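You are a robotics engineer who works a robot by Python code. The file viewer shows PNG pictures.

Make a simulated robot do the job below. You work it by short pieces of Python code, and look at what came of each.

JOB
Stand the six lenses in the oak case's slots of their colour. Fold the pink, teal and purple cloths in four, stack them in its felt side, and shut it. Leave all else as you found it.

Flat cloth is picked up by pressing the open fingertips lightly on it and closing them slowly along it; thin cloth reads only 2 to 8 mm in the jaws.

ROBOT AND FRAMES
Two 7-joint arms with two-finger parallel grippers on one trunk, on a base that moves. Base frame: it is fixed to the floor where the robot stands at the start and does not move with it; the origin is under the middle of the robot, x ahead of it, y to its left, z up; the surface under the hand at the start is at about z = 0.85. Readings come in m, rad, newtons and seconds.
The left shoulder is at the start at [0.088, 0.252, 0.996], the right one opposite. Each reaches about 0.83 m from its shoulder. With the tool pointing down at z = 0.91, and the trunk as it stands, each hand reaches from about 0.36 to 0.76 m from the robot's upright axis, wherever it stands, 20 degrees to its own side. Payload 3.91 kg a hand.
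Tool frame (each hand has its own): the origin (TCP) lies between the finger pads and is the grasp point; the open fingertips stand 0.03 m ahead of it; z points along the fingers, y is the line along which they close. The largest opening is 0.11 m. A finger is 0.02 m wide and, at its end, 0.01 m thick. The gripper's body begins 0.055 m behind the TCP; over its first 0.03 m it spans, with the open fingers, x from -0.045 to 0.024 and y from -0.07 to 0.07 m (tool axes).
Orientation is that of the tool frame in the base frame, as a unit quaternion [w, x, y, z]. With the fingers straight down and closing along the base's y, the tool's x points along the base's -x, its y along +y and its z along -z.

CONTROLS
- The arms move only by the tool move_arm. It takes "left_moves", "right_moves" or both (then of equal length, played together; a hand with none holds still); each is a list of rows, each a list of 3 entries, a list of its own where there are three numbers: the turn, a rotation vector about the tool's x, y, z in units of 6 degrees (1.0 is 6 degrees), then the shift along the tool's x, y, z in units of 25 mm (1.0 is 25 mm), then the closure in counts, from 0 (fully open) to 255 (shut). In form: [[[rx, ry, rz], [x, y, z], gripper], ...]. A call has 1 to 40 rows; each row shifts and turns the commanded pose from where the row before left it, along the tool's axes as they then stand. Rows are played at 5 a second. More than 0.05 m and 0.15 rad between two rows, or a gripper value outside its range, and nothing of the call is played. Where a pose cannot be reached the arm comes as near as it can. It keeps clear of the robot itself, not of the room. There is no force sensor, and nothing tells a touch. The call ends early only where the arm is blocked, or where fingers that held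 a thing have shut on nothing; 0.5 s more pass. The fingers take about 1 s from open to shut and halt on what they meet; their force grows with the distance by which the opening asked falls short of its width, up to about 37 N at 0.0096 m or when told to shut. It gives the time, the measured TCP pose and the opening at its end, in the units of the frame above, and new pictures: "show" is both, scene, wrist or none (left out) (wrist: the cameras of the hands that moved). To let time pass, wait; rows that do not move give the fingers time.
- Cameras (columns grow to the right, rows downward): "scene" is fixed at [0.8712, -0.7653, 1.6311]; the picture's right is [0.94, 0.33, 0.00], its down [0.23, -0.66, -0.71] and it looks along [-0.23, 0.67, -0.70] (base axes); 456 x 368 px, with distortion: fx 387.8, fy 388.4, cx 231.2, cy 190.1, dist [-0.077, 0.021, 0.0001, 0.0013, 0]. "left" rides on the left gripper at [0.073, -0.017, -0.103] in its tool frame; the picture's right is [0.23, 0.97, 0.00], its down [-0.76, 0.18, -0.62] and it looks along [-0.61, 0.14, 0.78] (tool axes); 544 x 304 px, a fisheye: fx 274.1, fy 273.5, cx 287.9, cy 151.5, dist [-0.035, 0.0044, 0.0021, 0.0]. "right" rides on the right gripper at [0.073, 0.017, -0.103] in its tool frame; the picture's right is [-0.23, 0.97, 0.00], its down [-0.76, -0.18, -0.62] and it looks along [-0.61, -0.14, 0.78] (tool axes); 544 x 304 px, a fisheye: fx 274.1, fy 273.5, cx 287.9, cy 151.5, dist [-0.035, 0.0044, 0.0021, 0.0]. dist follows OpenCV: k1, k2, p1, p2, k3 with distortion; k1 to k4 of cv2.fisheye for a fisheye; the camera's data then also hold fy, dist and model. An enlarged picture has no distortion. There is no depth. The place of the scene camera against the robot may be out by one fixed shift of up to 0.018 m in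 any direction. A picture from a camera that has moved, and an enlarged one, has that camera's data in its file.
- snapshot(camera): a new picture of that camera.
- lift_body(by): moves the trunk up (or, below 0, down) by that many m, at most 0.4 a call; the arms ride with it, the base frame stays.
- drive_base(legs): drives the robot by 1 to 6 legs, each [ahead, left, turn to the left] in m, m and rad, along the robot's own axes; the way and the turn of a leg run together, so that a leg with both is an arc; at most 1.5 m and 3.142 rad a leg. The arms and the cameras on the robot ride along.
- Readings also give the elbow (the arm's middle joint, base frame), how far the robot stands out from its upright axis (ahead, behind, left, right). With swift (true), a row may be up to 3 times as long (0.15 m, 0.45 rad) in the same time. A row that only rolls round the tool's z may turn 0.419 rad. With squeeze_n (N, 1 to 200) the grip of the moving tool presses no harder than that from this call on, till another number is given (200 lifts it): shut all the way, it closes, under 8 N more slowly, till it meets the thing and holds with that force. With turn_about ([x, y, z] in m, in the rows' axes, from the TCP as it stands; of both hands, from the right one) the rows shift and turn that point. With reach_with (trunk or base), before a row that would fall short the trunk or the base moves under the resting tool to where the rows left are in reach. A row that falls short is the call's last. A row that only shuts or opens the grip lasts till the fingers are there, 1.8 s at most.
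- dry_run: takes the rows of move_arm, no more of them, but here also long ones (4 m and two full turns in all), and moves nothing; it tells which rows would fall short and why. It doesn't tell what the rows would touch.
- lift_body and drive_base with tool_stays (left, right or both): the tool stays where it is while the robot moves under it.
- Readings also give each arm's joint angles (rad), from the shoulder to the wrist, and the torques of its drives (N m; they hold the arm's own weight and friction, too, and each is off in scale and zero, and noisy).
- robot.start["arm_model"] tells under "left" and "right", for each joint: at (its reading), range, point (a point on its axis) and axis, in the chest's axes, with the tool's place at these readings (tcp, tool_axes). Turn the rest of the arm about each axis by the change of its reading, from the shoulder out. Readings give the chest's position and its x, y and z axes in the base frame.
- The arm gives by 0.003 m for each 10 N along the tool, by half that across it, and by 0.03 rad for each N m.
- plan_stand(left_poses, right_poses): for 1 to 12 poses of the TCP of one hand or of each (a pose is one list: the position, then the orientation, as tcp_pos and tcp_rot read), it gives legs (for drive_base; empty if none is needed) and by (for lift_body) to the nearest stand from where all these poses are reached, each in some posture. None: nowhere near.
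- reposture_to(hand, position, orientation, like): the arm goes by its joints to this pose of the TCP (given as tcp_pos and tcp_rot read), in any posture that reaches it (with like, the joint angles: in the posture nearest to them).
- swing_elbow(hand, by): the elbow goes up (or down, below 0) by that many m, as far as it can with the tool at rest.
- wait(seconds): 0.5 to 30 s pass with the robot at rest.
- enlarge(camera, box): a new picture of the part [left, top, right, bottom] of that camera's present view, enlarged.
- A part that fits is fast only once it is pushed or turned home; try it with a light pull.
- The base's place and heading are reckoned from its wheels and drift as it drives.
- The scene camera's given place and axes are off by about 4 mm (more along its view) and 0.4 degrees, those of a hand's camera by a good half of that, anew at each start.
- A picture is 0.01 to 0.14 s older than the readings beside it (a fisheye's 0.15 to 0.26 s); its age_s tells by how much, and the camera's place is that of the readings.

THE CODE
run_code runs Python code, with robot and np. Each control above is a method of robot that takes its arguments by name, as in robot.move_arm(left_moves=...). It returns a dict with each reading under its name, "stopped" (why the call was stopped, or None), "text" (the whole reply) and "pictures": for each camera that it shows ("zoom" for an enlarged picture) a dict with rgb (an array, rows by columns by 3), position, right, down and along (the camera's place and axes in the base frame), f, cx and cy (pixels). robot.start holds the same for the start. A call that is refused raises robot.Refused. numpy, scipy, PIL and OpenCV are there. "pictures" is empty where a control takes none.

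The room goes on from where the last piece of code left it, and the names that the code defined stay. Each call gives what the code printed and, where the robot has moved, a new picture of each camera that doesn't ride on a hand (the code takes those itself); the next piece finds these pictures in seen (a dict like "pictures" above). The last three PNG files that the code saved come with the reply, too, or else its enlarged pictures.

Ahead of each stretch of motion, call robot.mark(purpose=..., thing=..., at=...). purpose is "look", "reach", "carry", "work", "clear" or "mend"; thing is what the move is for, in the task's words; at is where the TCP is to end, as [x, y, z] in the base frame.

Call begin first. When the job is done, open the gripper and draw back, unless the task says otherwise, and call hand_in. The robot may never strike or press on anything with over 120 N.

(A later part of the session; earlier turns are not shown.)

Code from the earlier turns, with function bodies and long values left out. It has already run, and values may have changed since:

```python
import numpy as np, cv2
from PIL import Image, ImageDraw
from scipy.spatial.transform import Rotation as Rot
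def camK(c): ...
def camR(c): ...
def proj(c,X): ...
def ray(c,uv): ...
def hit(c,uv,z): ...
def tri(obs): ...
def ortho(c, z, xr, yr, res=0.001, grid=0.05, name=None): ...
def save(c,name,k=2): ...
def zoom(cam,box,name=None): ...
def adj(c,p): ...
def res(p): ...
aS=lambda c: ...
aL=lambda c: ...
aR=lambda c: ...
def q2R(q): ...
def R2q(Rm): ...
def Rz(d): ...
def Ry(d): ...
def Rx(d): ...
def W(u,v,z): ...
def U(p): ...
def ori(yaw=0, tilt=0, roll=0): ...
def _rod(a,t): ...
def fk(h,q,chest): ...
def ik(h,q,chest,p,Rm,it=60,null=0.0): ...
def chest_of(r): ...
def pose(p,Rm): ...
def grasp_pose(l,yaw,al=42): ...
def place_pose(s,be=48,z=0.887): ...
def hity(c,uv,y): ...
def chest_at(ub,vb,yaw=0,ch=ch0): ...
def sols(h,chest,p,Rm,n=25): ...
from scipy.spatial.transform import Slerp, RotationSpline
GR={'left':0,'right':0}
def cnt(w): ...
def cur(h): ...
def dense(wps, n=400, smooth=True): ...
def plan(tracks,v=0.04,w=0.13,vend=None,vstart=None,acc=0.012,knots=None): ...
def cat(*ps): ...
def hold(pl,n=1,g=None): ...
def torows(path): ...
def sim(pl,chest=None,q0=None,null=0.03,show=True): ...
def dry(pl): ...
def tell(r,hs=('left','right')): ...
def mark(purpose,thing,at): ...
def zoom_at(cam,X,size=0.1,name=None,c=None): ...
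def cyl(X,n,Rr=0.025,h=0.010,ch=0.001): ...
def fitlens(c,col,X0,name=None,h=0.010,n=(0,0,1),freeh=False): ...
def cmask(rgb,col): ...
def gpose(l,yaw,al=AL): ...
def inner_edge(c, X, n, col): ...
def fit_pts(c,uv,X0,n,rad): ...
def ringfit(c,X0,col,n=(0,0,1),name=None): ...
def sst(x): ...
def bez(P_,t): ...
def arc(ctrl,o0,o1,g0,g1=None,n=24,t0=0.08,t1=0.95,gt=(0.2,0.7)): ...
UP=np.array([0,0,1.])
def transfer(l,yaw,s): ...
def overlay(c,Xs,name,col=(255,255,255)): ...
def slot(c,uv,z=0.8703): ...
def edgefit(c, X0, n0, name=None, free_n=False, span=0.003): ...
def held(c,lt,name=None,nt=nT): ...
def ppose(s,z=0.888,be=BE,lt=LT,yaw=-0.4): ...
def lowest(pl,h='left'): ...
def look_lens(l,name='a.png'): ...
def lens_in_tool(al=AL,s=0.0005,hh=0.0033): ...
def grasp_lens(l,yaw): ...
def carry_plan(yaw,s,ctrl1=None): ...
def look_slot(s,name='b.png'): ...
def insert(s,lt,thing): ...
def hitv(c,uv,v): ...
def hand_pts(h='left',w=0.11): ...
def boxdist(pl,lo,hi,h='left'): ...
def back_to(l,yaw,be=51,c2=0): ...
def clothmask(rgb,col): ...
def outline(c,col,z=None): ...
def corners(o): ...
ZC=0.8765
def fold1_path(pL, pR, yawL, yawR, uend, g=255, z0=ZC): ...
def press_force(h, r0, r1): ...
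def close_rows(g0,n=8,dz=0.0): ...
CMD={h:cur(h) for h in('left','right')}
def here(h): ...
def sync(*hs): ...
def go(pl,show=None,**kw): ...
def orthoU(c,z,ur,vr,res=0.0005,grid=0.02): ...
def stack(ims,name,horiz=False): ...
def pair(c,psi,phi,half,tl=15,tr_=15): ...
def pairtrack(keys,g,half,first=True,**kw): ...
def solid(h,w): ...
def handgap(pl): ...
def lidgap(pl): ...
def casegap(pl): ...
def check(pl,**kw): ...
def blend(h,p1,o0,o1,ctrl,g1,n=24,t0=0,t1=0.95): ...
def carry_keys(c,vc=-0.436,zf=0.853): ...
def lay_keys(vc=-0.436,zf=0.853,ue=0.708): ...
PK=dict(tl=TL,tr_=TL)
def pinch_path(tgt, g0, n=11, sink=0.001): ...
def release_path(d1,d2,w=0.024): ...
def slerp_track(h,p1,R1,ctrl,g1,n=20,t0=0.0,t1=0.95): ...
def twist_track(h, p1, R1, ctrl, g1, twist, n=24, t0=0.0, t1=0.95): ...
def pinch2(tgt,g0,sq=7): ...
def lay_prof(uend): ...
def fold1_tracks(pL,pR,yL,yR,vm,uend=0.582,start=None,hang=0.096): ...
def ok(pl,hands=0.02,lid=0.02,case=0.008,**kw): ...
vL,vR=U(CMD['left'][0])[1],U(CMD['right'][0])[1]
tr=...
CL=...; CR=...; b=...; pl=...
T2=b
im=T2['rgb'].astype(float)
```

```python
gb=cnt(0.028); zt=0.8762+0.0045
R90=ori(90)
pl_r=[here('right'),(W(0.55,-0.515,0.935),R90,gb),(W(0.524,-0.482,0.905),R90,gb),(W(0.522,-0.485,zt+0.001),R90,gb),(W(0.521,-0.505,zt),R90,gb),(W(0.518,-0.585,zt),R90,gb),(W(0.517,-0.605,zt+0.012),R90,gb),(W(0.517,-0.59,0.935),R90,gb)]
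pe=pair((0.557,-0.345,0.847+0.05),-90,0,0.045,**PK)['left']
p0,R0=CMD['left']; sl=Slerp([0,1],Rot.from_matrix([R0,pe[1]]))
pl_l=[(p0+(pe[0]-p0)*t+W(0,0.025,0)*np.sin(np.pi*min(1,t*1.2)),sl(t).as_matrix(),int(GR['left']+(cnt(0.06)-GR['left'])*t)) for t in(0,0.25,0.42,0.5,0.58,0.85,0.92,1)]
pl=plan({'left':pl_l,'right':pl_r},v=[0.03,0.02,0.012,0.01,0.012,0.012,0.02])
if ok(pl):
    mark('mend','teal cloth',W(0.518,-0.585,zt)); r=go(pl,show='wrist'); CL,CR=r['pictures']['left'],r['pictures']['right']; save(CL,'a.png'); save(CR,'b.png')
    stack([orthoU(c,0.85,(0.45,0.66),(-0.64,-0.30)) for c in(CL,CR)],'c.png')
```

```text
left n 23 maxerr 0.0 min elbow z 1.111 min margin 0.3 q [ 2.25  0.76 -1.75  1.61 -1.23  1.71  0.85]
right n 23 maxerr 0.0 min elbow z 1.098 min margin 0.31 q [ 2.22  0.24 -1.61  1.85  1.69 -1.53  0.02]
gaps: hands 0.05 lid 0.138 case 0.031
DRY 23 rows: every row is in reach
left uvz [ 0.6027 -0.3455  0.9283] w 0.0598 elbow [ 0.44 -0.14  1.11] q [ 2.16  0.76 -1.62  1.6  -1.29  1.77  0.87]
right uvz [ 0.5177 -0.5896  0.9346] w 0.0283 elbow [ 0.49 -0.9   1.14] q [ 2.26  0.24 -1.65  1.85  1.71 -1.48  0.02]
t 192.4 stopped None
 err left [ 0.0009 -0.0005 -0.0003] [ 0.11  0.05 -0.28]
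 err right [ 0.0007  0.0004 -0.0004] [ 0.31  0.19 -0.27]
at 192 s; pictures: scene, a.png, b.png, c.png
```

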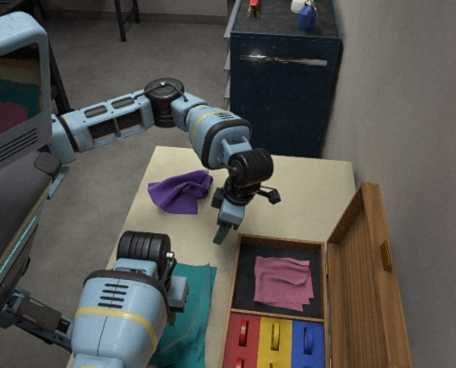

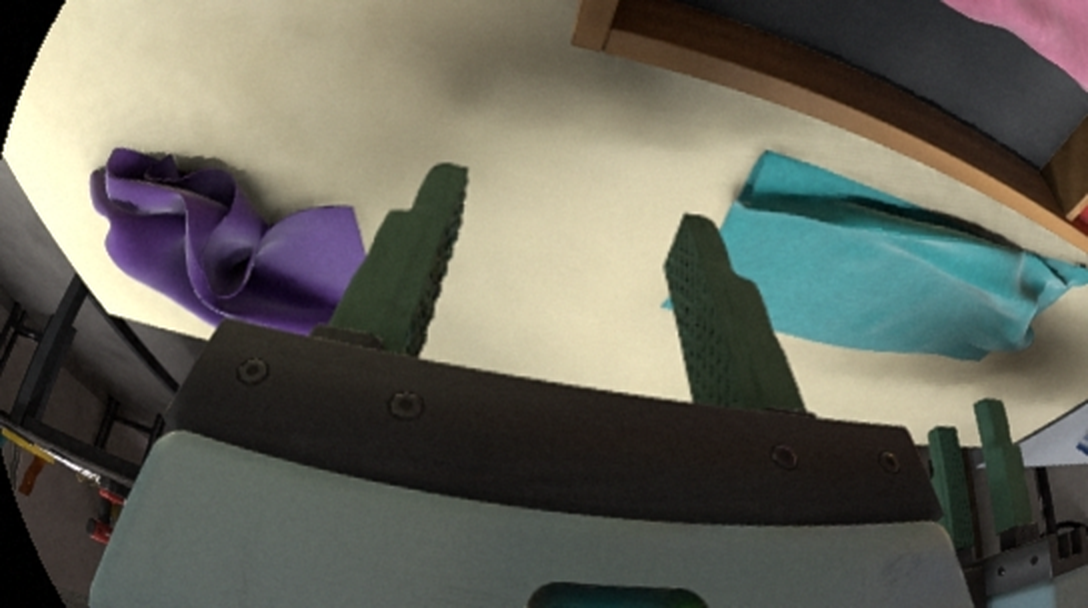

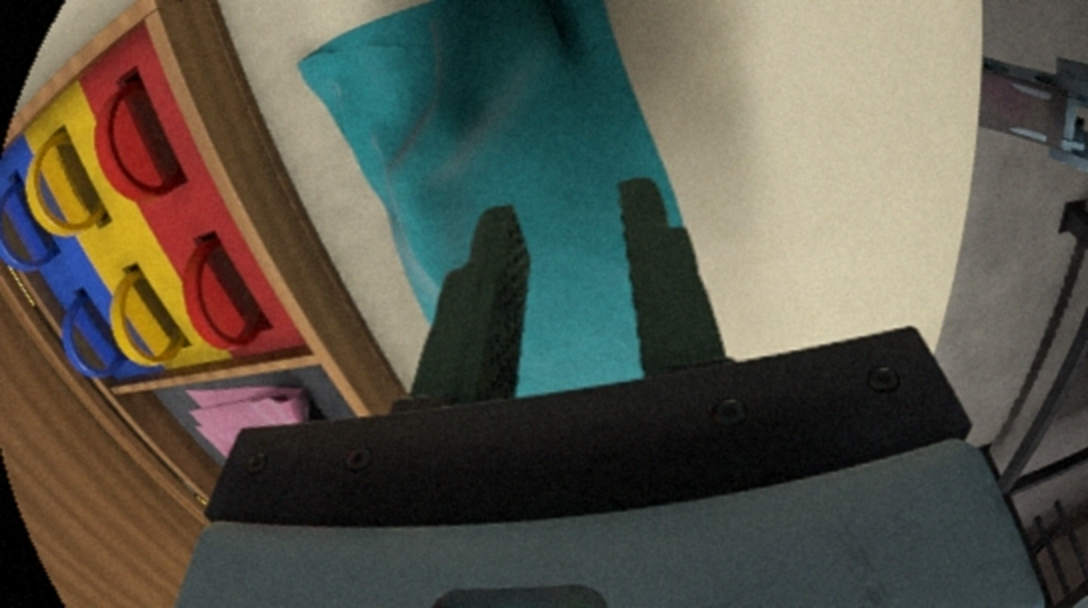

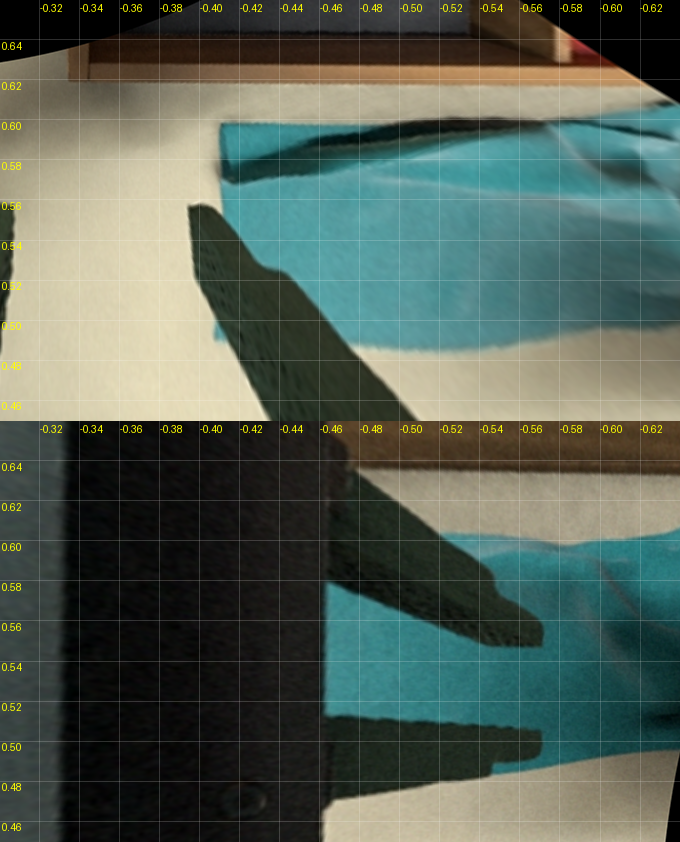

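```python
a=zoom('left',[450,90,544,200],'a.png'); b=zoom('right',[140,0,330,60],'b.png'); c=zoom('scene',[140,250,240,368],'c.png')
for n,z in(('b.png',b),('c.png',c)): Image.fromarray(np.clip(z['rgb']*1.7,0,255).astype('u1')).save(n)
```

```text
at 192 s; pictures: a.png, b.png, c.png
```

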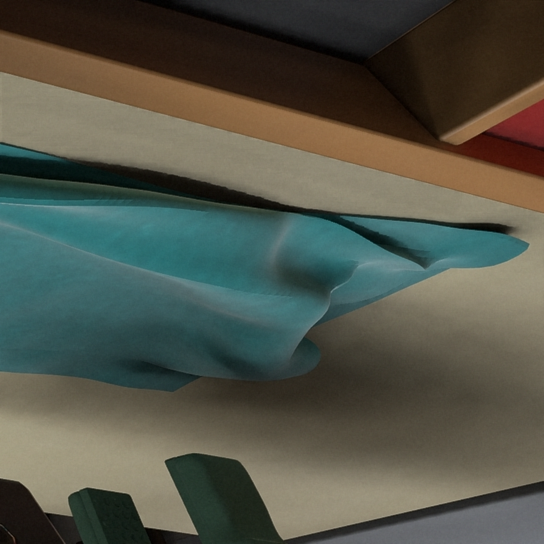

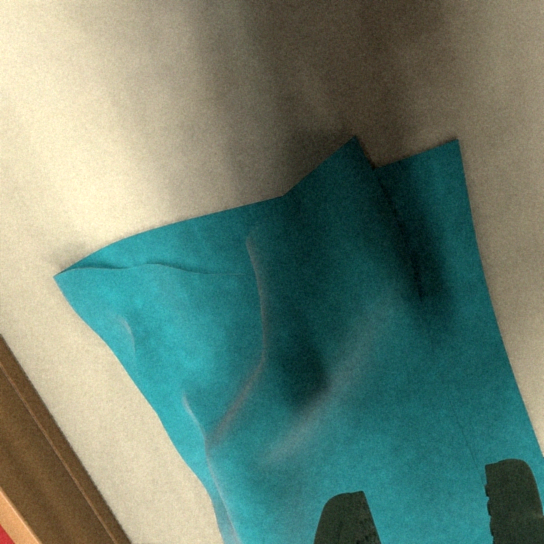

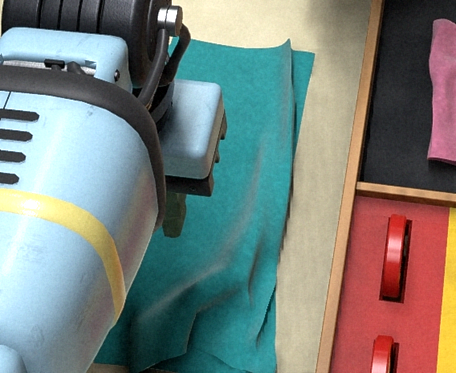

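```python
TA,TB,TC=a,b,c
print('bottom',U(hit(TB,[(458,139),(54,274)],0.847)),U(hit(TA,[(174,391),(529,243)],0.848)))
for z in(0.85,0.86,0.87): print(z,'corner',U(hit(TB,[(356,135)],z))[0,:2],'ruffle',U(hit(TB,[(250,238),(266,355),(207,442),(330,390),(420,300)],z))[:,:2].round(3).tolist())
X,e=tri([(TB,(250,238)),(TA,(356,266))]); print(U(X),e)
X,e=tri([(TB,(356,135)),(TA,(319,352))]); print(U(X),e)
stack([orthoU(TB,0.85,(0.47,0.63),(-0.70,-0.55),res=0.0003),orthoU(TA,0.85,(0.47,0.63),(-0.70,-0.55),res=0.0003)],'c.png',True)
im=np.array(Image.open('c.png')); Image.fromarray(np.clip(im*1.6,0,255).astype('u1')).save('c.png')
```

```text
bottom [[ 0.4954 -0.6558  0.847 ]
 [ 0.6099 -0.6526  0.847 ]] [[ 0.4951 -0.6527  0.848 ]
 [ 0.6048 -0.6557  0.848 ]]
0.85 corner [ 0.5192 -0.6624] ruffle [[0.553, -0.648], [0.561, -0.62], [0.59, -0.599], [0.546, -0.605], [0.513, -0.623]]
0.86 corner [ 0.5181 -0.6625] ruffle [[0.55, -0.649], [0.558, -0.622], [0.585, -0.602], [0.544, -0.608], [0.513, -0.626]]
0.87 corner [ 0.5171 -0.6625] ruffle [[0.547, -0.65], [0.554, -0.624], [0.58, -0.606], [0.541, -0.612], [0.512, -0.628]]
[ 0.5642 -0.6496  0.8313] [0.0065, 0.0065]
[ 0.5285 -0.667   0.8465] [0.0101, 0.0101]
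at 192 s; pictures: c.png
```

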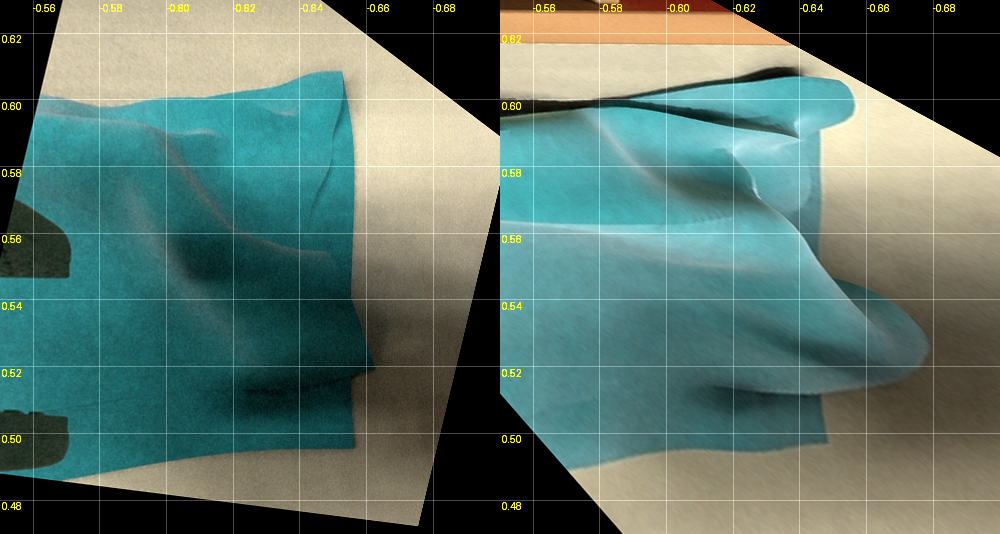

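```python
g=cnt(0.06); cP=(0.551,-0.533)
H0=pair((*cP,0.847+0.03),-90,0,0.039,**PK)
tr={'left':slerp_track('left',*H0['left'],[CMD['left'][0]+W(0.01,-0.03,0.01),H0['left'][0]+W(0.02,0.03,0.025)],g),
    'right':slerp_track('right',*H0['right'],[CMD['right'][0]+W(-0.03,0,0.005),H0['right'][0]+W(-0.02,-0.01,0.02)],g,t1=0.85)}
plA=plan(tr,w=0.145)
if ok(plA):
    mark('reach','teal cloth',W(*cP,ZC)); r=go(plA,show='wrist'); CL,CR=r['pictures']['left'],r['pictures']['right']; save(CL,'a.png'); save(CR,'b.png')
    stack([orthoU(c,0.849,(0.45,0.66),(-0.70,-0.37)) for c in(CL,CR)],'c.png')
```

```text
left n 14 maxerr 0.0 min elbow z 1.103 min margin 0.24 q [ 2.12  0.33 -1.63  1.48 -1.25  1.65  1.16]
right n 14 maxerr 0.0 min elbow z 1.138 min margin 0.45 q [ 2.23  0.05 -1.71  1.89  1.36 -1.49  1.86]
gaps: hands 0.03 lid 0.133 case 0.037
DRY 14 rows: every row is in reach
left uvz [ 0.5906 -0.5339  0.9075] w 0.0598 elbow [ 0.5  -0.27  1.1 ] q [ 2.12  0.33 -1.62  1.48 -1.26  1.66  1.16]
right uvz [ 0.5129 -0.5332  0.9084] w 0.0605 elbow [ 0.5  -0.83  1.15] q [ 2.28  0.04 -1.75  1.89  1.39 -1.43  1.87]
t 195.7 stopped None
 err left [ 0.0009 -0.0009 -0.0011] [ 0.14 -0.18 -0.28]
 err right [ 0.0006 -0.0002 -0.0002] [ 0.31  0.11 -0.09]
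at 196 s; pictures: scene, a.png, b.png, c.png
```

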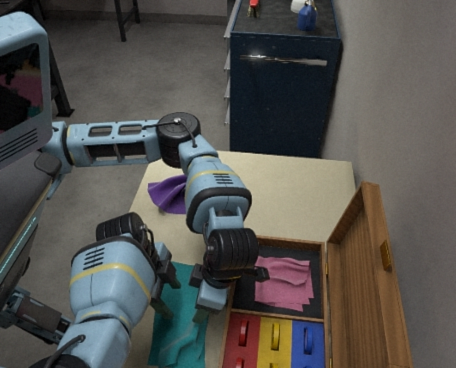

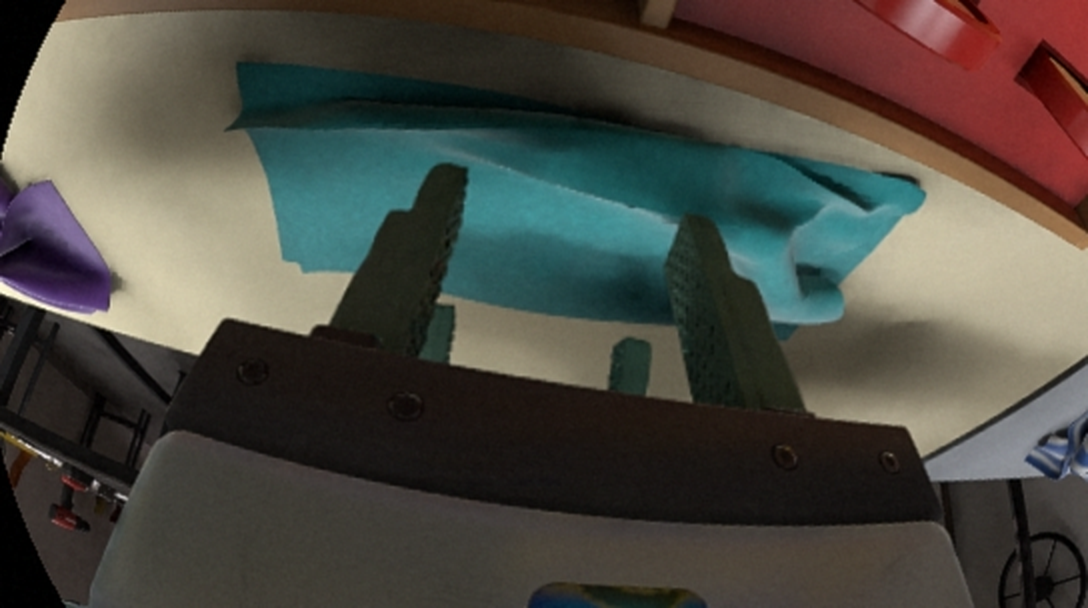

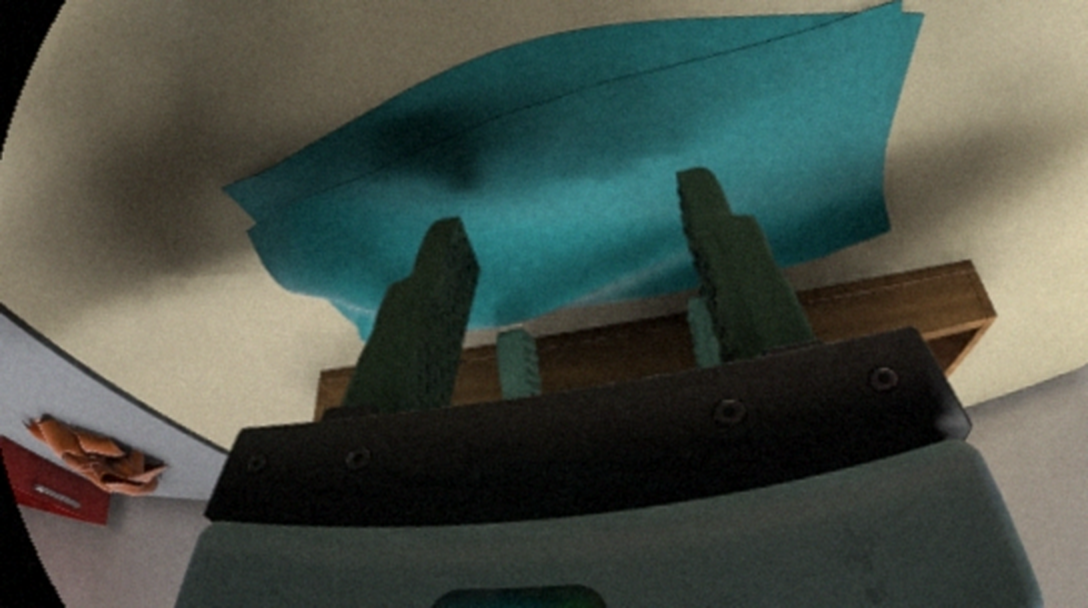

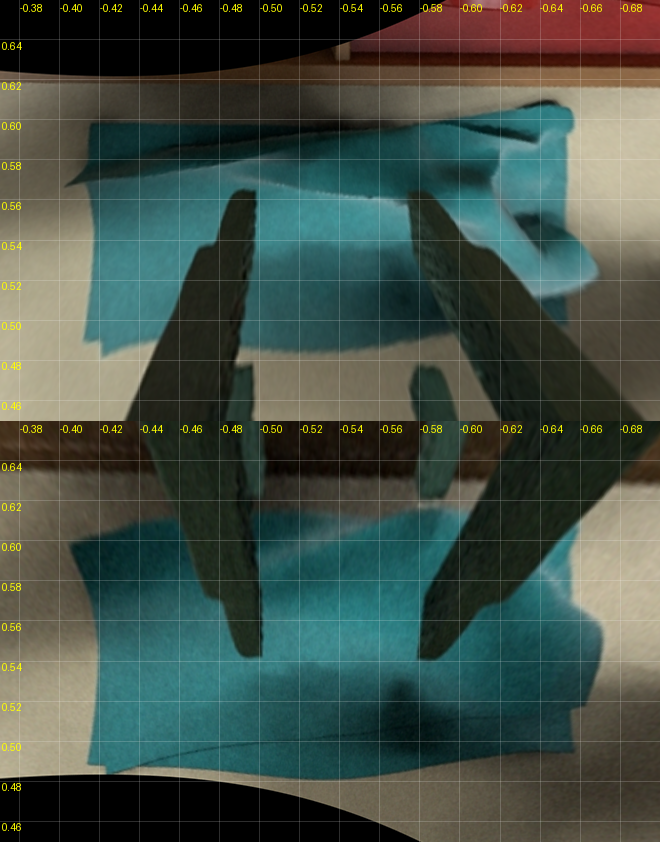

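```python
cP=(0.5505,-0.538); HALF=0.037
T_=pair((*cP,0.8475),-90,0,HALF,**PK); T_['right']=(T_['right'][0]-UP*0.001,T_['right'][1])
r=pinch2(T_,g)
mark('work','teal cloth',W(*cP,ZC))
r=go(hold({h:[here(h)] for h in('left','right')},2,255),squeeze_n=7,show='wrist')
CL,CR=r['pictures']['left'],r['pictures']['right']; save(CR,'a.png'); a=zoom('right',[220,30,340,140]); b=zoom('left',[225,40,345,150]); save(CL,'b.png')
Image.fromarray(np.clip(np.concatenate([a['rgb'],b['rgb']],1)*1.7,0,255).astype('u1')).save('c.png')
```

```text
left uvz [ 0.5876 -0.5389  0.8806] w 0.0598 elbow [ 0.5  -0.27  1.09] q [ 2.08  0.32 -1.64  1.47 -1.3   1.62  1.16]
right uvz [ 0.5142 -0.5379  0.8792] w 0.0605 elbow [ 0.5  -0.83  1.13] q [ 2.23  0.05 -1.8   1.9   1.32 -1.4   1.88]
t 196.8 stopped None
 err left [ 0.0003 -0.0009  0.0015] [ 0.12 -0.2  -0.4 ]
 err right [0.0004 0.0001 0.0011] [0.4  0.12 0.04]
left force [-0.   1.4  4.8]
right force [-0.6 -1.5  6.9]
left uvz [ 0.5876 -0.539   0.8804] w 0.0092 elbow [ 0.5  -0.27  1.09] q [ 2.07  0.32 -1.64  1.47 -1.3   1.62  1.17]
right uvz [ 0.5139 -0.5375  0.8793] w 0.0087 elbow [ 0.5  -0.83  1.13] q [ 2.23  0.05 -1.8   1.9   1.32 -1.4   1.88]
t 201.6 stopped None
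 err left [ 0.0003 -0.001   0.0013] [ 0.3  -0.16  0.04]
 err right [0.0002 0.0005 0.0012] [ 0.55 -0.23  0.06]
at 202 s; pictures: scene, a.png, b.png, c.png
```

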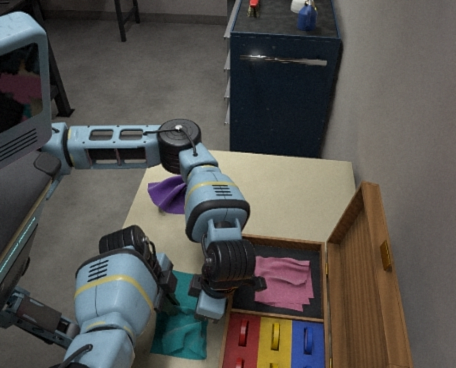

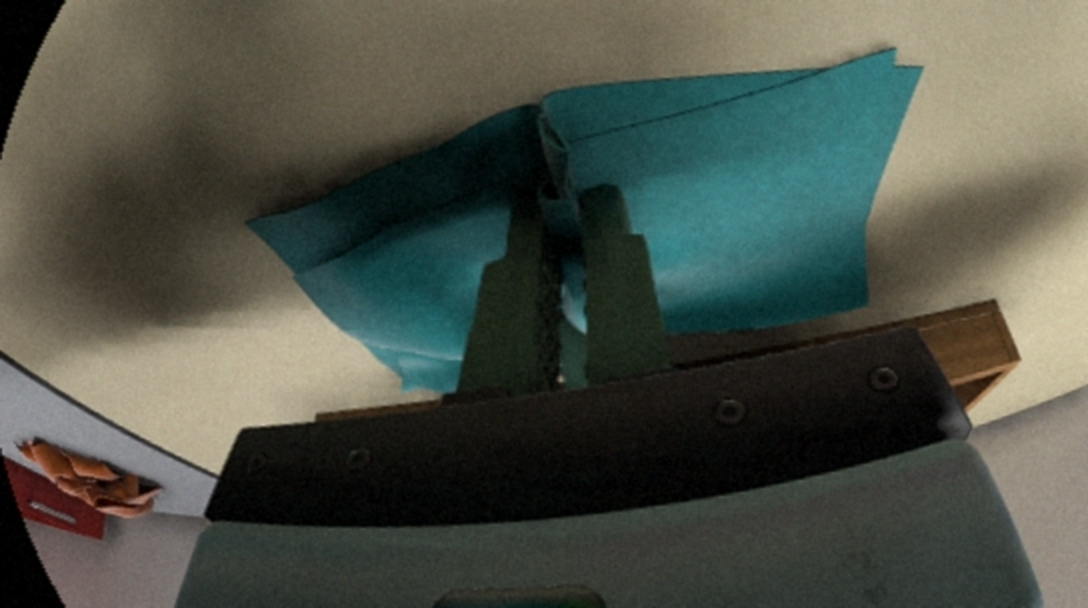

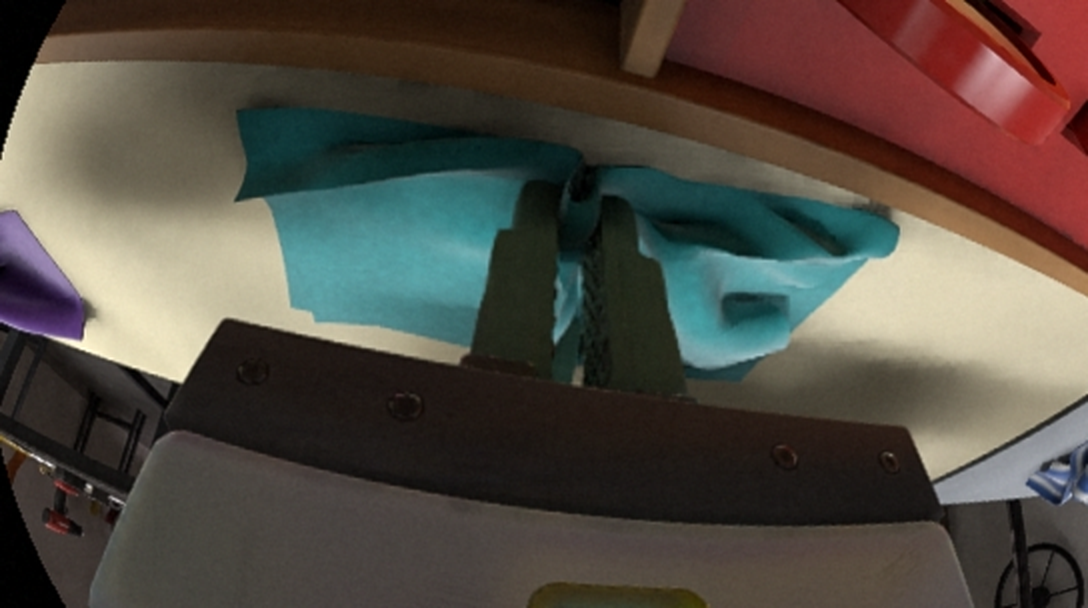

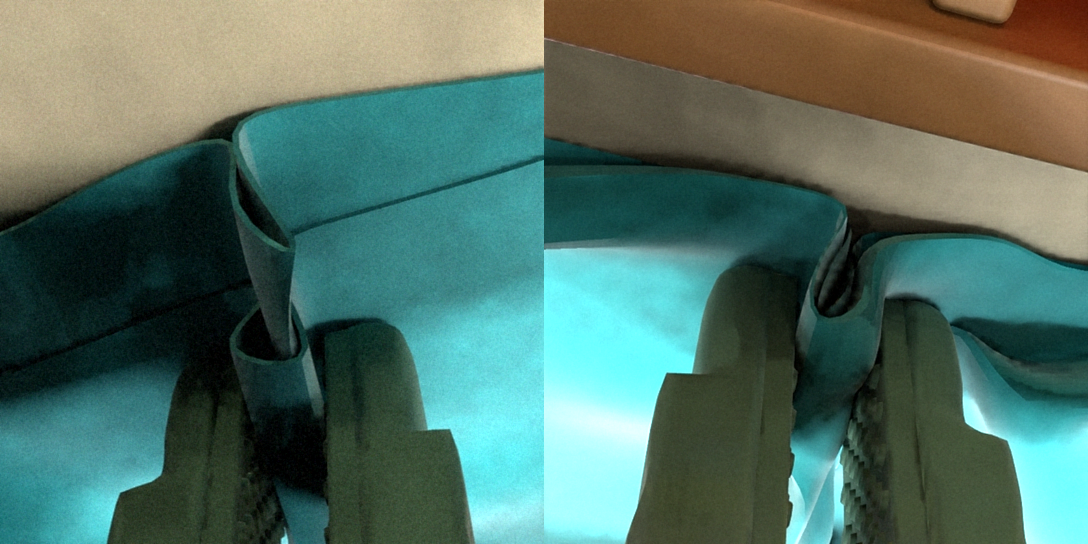

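```python
VC=-0.430; ZF=0.862
def carry_keys(c,vc=-0.436,zf=0.853):
    return [((c[0],c[1],0.90),-90,0),((c[0]+0.005,c[1]+0.1*(vc-c[1]),0.965),-82,0),((0.60,c[1]+0.55*(vc-c[1]),1.005),-55,3),((0.68,vc,1.015),-22,14),((0.76,vc,1.010),-3,27),((0.810,vc,zf+0.122),0,33)]
keys=carry_keys(cP,VC,ZF)
pl=plan(pairtrack(keys,255,HALF+0.0005,**PK),v=[0.018,0.022,0.025,0.025,0.025,0.018],w=0.11)
if ok(pl):
    mark('carry','teal cloth',W(0.708,VC,0.9)); r=go(pl,show='wrist',squeeze_n=12); save(r['pictures']['left'],'a.png'); save(r['pictures']['right'],'b.png'); c=zoom('scene',[210,190,350,330],'c.png')
```

```text
left n 24 maxerr 0.0 min elbow z 1.094 min margin 0.32 q [ 2.19  0.7  -1.52  1.41 -1.65  1.06  2.24]
right n 24 maxerr 0.0 min elbow z 1.129 min margin 0.2 q [ 2.19 -0.21 -1.5   0.72  1.34 -1.08 -0.69]
gaps: hands 0.026 lid 0.046 case 0.038
DRY 24 rows: every row is in reach
left uvz [ 0.7934 -0.3936  1.0111] w 0.0039 elbow [ 0.45 -0.15  1.13] q [ 2.23  0.7  -1.59  1.41 -1.61  1.02  2.23]
right uvz [ 0.7943 -0.4686  1.0088] w 0.0023 elbow [ 0.49 -0.75  1.13] q [ 2.21 -0.2  -1.57  0.72  1.4  -1.04 -0.68]
t 206.9 stopped None
 err left [ 0.0006 -0.0008  0.0006] [ 0.34 -0.13 -0.25]
 err right [ 0.0015 -0.0014 -0.0017] [ 0.27  0.16 -0.19]
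at 207 s; pictures: scene, a.png, b.png, c.png
```

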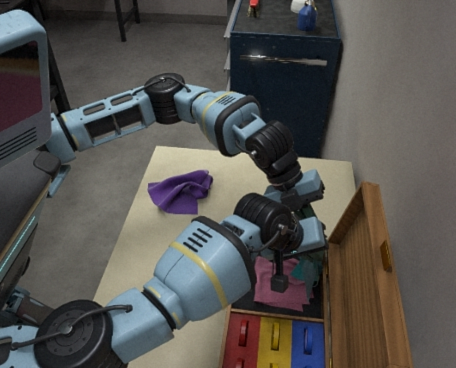

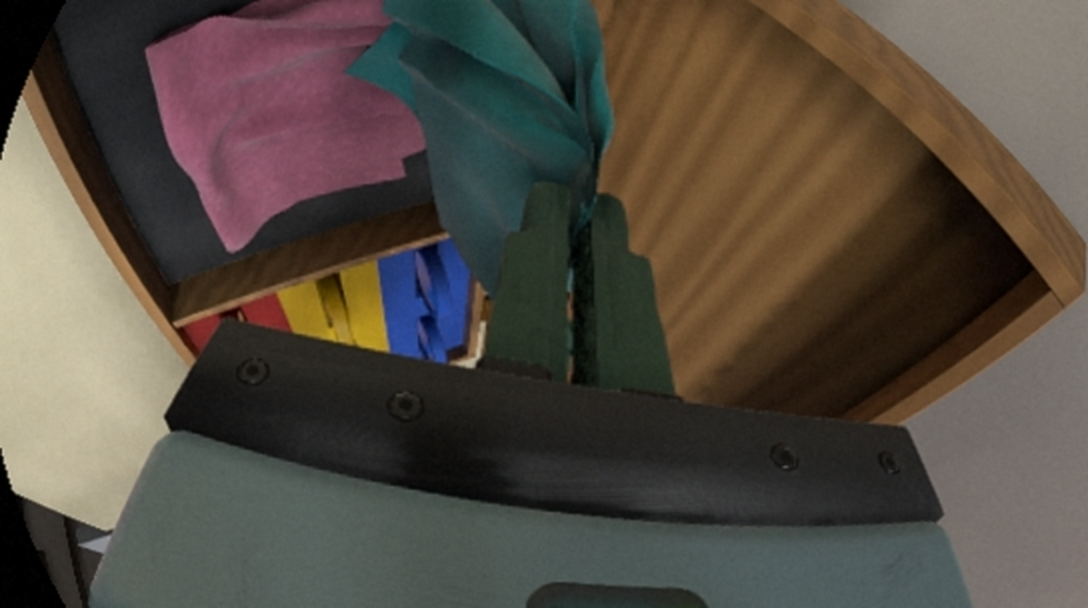

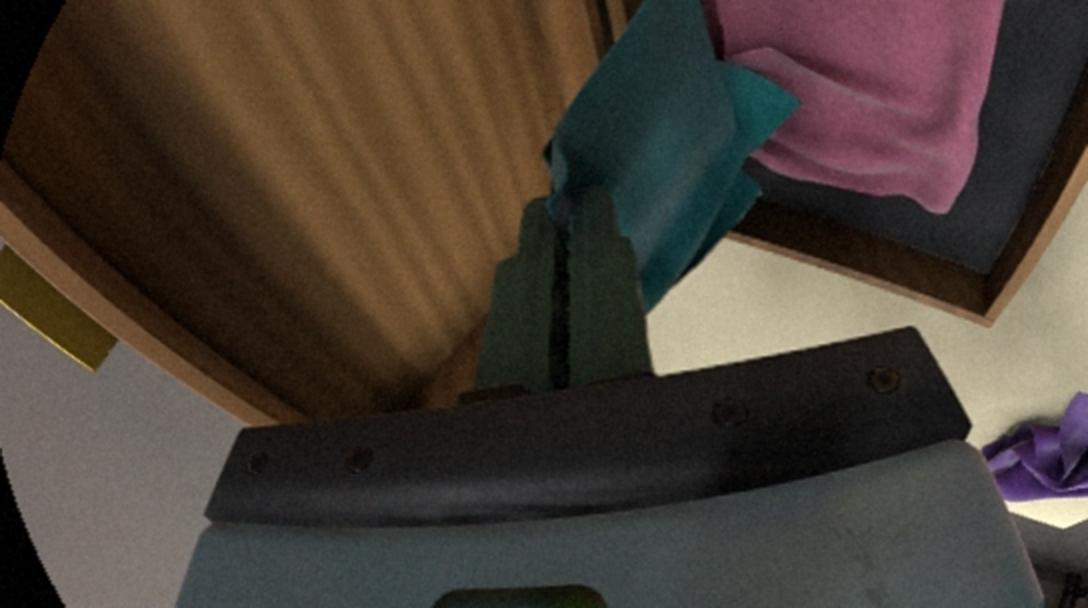

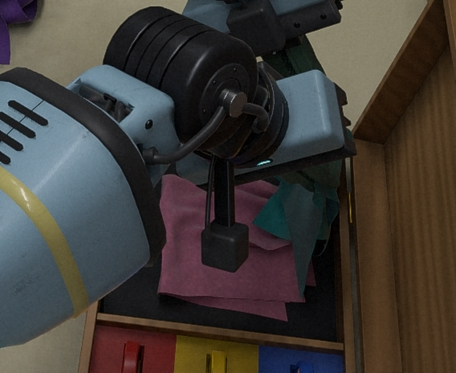

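```python
CL,CR=r['pictures']['left'],r['pictures']['right']
print(U(tri([(CL,(347/2,72/2)),(CR,(800/2,102/2))])[0]))
a=zoom('left',[150,0,330,150]); b=zoom('right',[260,0,420,160]); c=zoom('scene',[275,235,335,305])
for n,z in(('a.png',a),('b.png',b),('c.png',c)): Image.fromarray(np.clip(z['rgb']*1.8,0,255).astype('u1')).resize((int(z['rgb'].shape[1]*1.5),int(z['rgb'].shape[0]*1.5)),Image.LANCZOS).save(n)
```

```text
[ 0.7699 -0.4223  0.8659]
at 207 s; pictures: a.png, b.png, c.png
```

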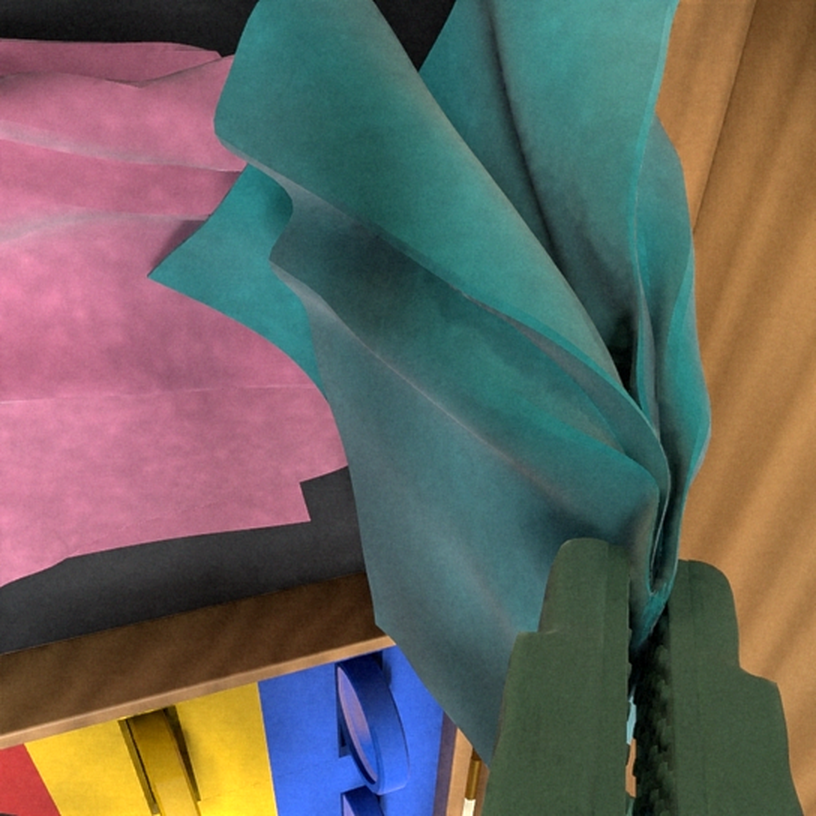

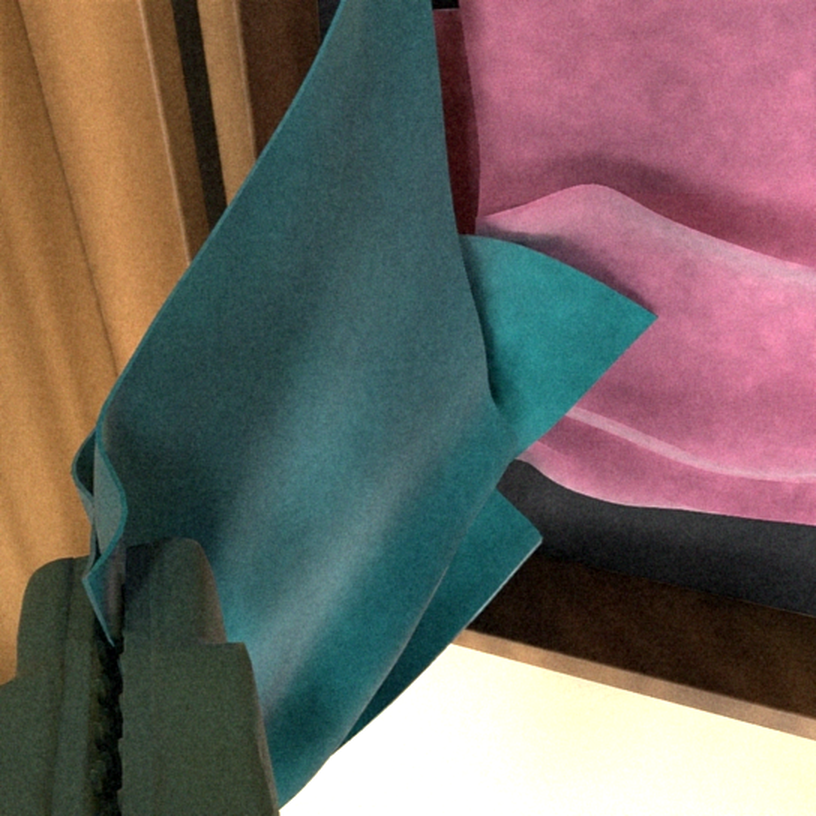

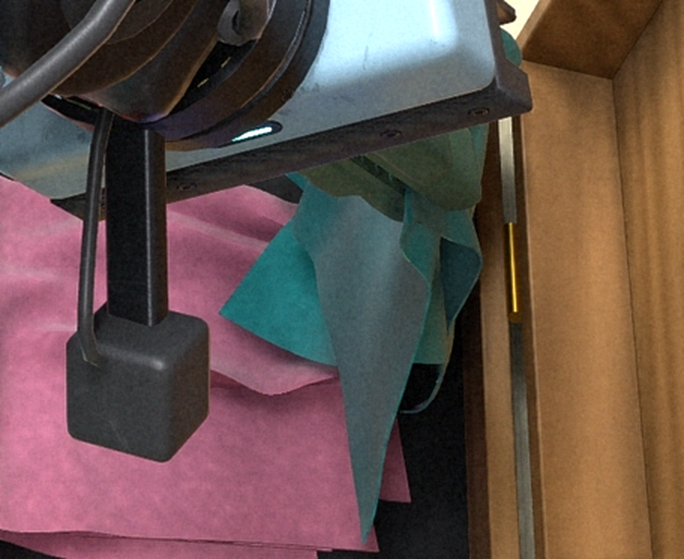

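```python
keys=[((0.79,VC,1.035),0,30),((0.70,VC-0.01,1.085),0,18),((0.58,VC-0.05,1.125),0,5),((0.52,VC-0.07,1.14),0,0)]
pl=plan(pairtrack(keys,255,HALF+0.0005,**PK),v=0.028,w=0.11)
pl=hold(pl,1,{'left':cnt(0.05),'right':255})
pe=pl['left'][-1]; pr_=pl['right'][-1]
tail=plan({'left':[pe,(pe[0]+W(0.01,0.05,0.01),pe[1],pe[2]),(W(0.53,-0.27,1.13),ori(270,25),pe[2])],'right':[pr_,pr_,pr_]},v=0.03)
pl=cat(pl,tail)
if ok(pl):
    mark('mend','teal cloth',pr_[0]); r=go(pl,show='wrist'); CL,CR=r['pictures']['left'],r['pictures']['right']; save(CL,'a.png'); save(CR,'b.png'); c=zoom('scene',[90,150,290,350],'c.png')
```

```text
left n 24 maxerr 0.0 min elbow z 1.139 min margin 0.2 q [ 2.47  1.22 -1.39  1.83 -0.95  1.75  2.38]
right n 24 maxerr 0.0 min elbow z 1.143 min margin 0.19 q [ 2.45  0.16 -1.22  1.54  1.96 -1.65 -0.06]
gaps: hands 0.027 lid 0.046 case 0.104
DRY 24 rows: every row is in reach
left uvz [ 0.5297 -0.2714  1.1303] w 0.0497 elbow [ 0.31 -0.04  1.15] q [ 2.49  1.22 -1.41  1.83 -0.95  1.74  2.38]
right uvz [ 0.5221 -0.5381  1.171 ] w 0.0023 elbow [ 0.48 -0.87  1.21] q [ 2.4   0.14 -1.15  1.53  1.91 -1.71 -0.04]
t 213.4 stopped None
 err left [-0.0003 -0.0014  0.0003] [ 0.33 -0.21 -0.02]
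 err right [ 0.0021 -0.0009 -0.0006] [0.23 0.1  0.14]
at 215 s; pictures: scene, a.png, b.png, c.png
```

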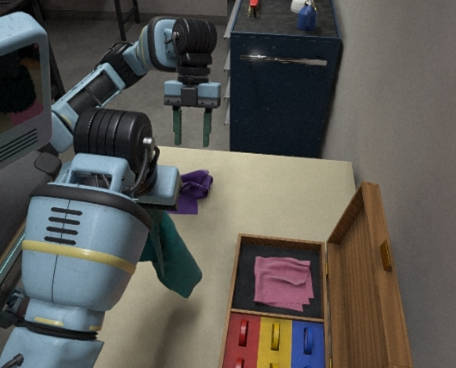

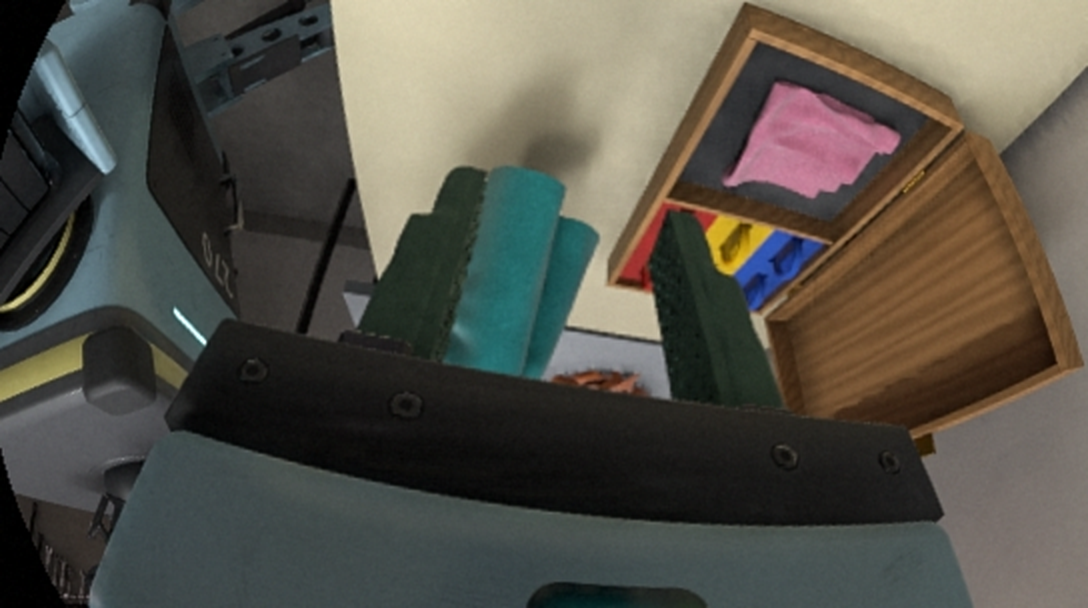

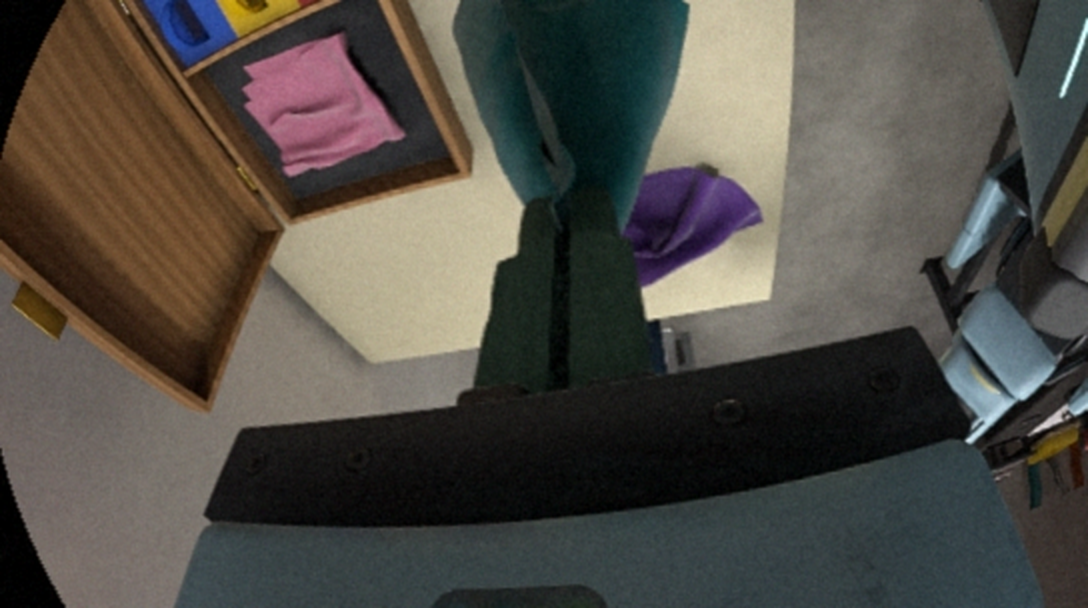

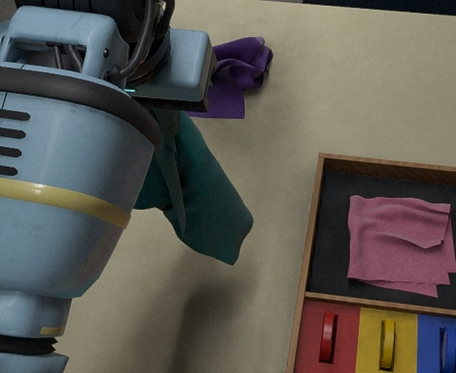

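```python
def bright(z,n,k=1.7,s=1.4): Image.fromarray(np.clip(z['rgb']*k,0,255).astype('u1')).resize((int(z['rgb'].shape[1]*s),int(z['rgb'].shape[0]*s)),Image.LANCZOS).save(n)
a=zoom('left',[200,60,330,200]); b=zoom('right',[190,0,390,110]); c=zoom('scene',[125,195,215,310])
bright(a,'a.png',1.3); bright(b,'b.png',2.2); bright(c,'c.png',2.2,2)
```

```text
at 217 s; pictures: a.png, b.png, c.png
```

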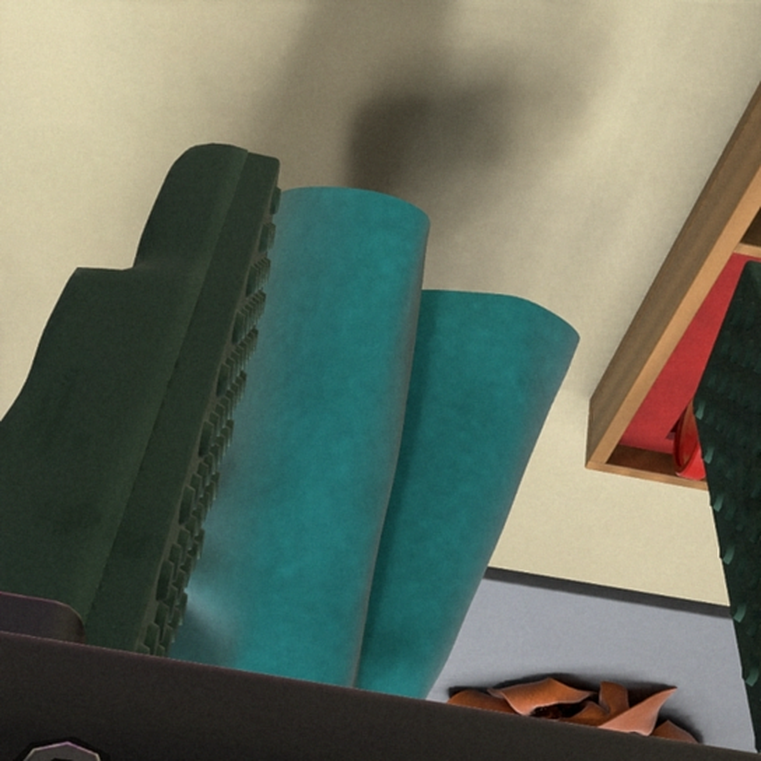

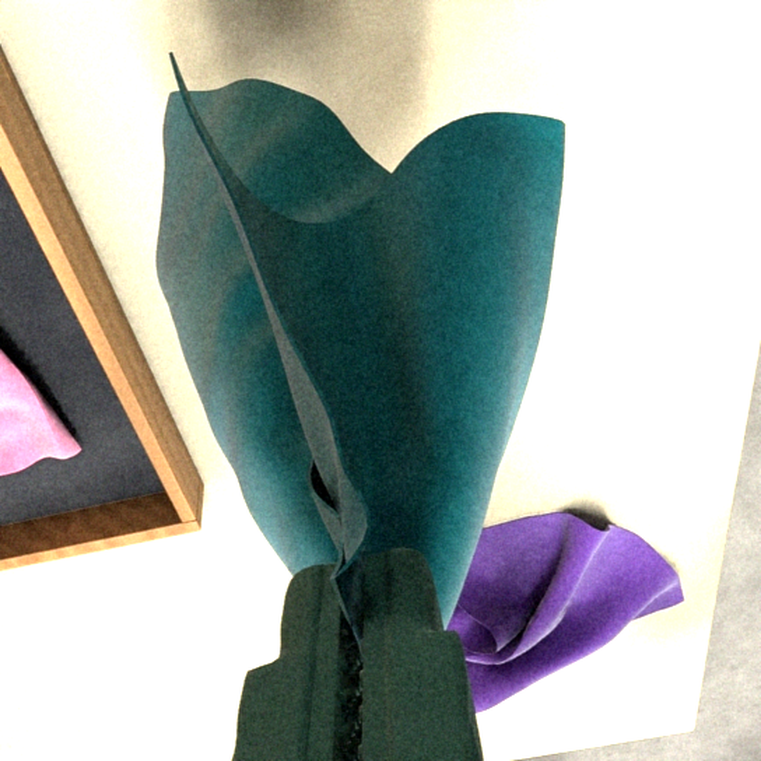

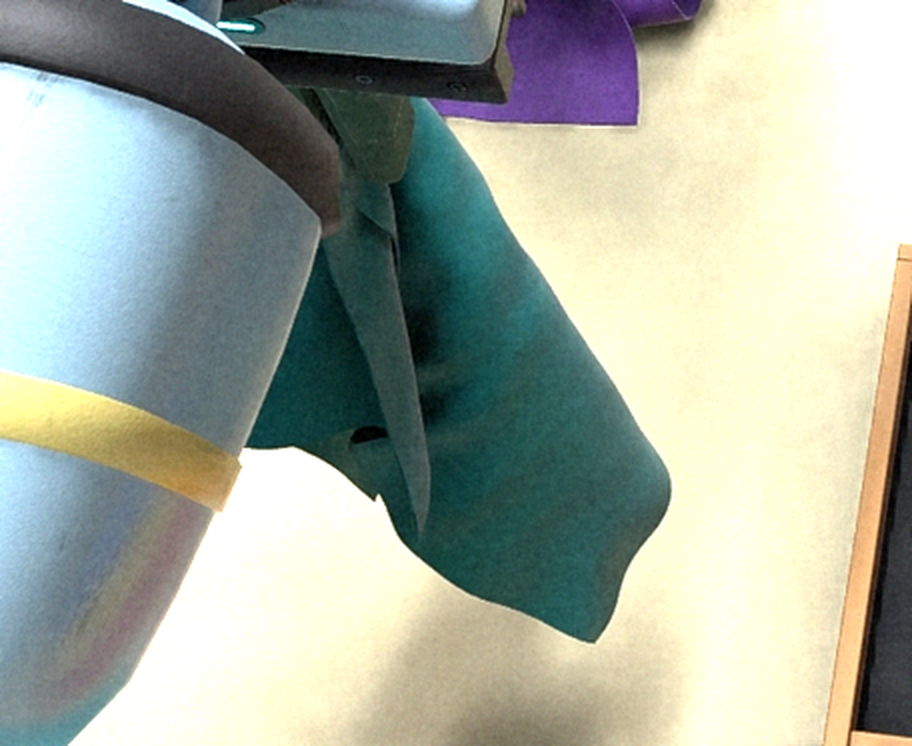

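```python
HA,HB,HC=a,b,aS(c)
HC=dict(HC); HC['position']=HC['position']+W(-0.004,-0.001,0)
pM=cur('right')[0]+cur('right')[1][:,2]*0.025; print('M',U(pM))
fa={'a1':(578,338),'a2':(430,215),'a3':(282,192),'a4':(515,295)}; fb={'b1':(178,92),'b2':(565,122),'b3':(392,172),'tip':(172,52),'b5':(245,80),'b6':(158,265)}; fc={'c1':(597,641),'c2':(670,490),'c3':(378,498),'c4':(420,540),'c5':(290,447)}
def matches(c1,f1,s1,c2,f2,s2,th=0.006):
    for k1,u1 in f1.items():
        for k2,u2 in f2.items():
            X,e=tri([(c1,np.array(u1)/s1),(c2,np.array(u2)/s2)])
            if e[0]<th and 0.84<X[2]<1.2: print(k1,k2,U(X).round(3),e[0],'from M',np.linalg.norm(X-pM).round(3))
matches(HA,fa,1.4,HB,fb,1.4); matches(HA,fa,1.4,HC,fc,2); matches(HB,fb,1.4,HC,fc,2)
```

```text
M [ 0.522  -0.5303  1.1473]
a1 b6 [ 0.584 -0.504  0.956] 0.001 from M 0.203
a4 b1 [ 0.567 -0.536  0.921] 0.0004 from M 0.23
a4 tip [ 0.567 -0.544  0.915] 0.0016 from M 0.237
a1 c2 [ 0.585 -0.501  0.957] 0.0021 from M 0.202
a3 c3 [ 0.489 -0.498  0.929] 0.0001 from M 0.223
a4 c1 [ 0.568 -0.535  0.922] 0.0005 from M 0.23
b1 c1 [ 0.568 -0.535  0.919] 0.0008 from M 0.233
b1 c3 [ 0.536 -0.588  1.077] 0.0026 from M 0.092
b1 c4 [ 0.541 -0.579  1.046] 0.0035 from M 0.114
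b1 c5 [ 0.526 -0.604  1.123] 0.0042 from M 0.078
b3 c3 [ 0.504 -0.523  0.974] 0.0031 from M 0.175
b3 c4 [ 0.503 -0.497  0.913] 0.0043 from M 0.237
b3 c5 [ 0.503 -0.562  1.058] 0.0047 from M 0.096
tip c1 [ 0.567 -0.543  0.927] 0.0054 from M 0.225
tip c3 [ 0.535 -0.592  1.079] 0.0002 from M 0.093
tip c4 [ 0.541 -0.584  1.049] 0.0007 from M 0.114
tip c5 [ 0.526 -0.607  1.124] 0.0024 from M 0.08
b5 c3 [ 0.528 -0.578  1.057] 0.0001 from M 0.103
b5 c4 [ 0.533 -0.567  1.021] 0.0004 from M 0.132
b5 c5 [ 0.521 -0.597  1.109] 0.0023 from M 0.077
b6 c2 [ 0.586 -0.502  0.956] 0.0018 from M 0.204
at 217 s; pictures: none, as the robot has not moved
```

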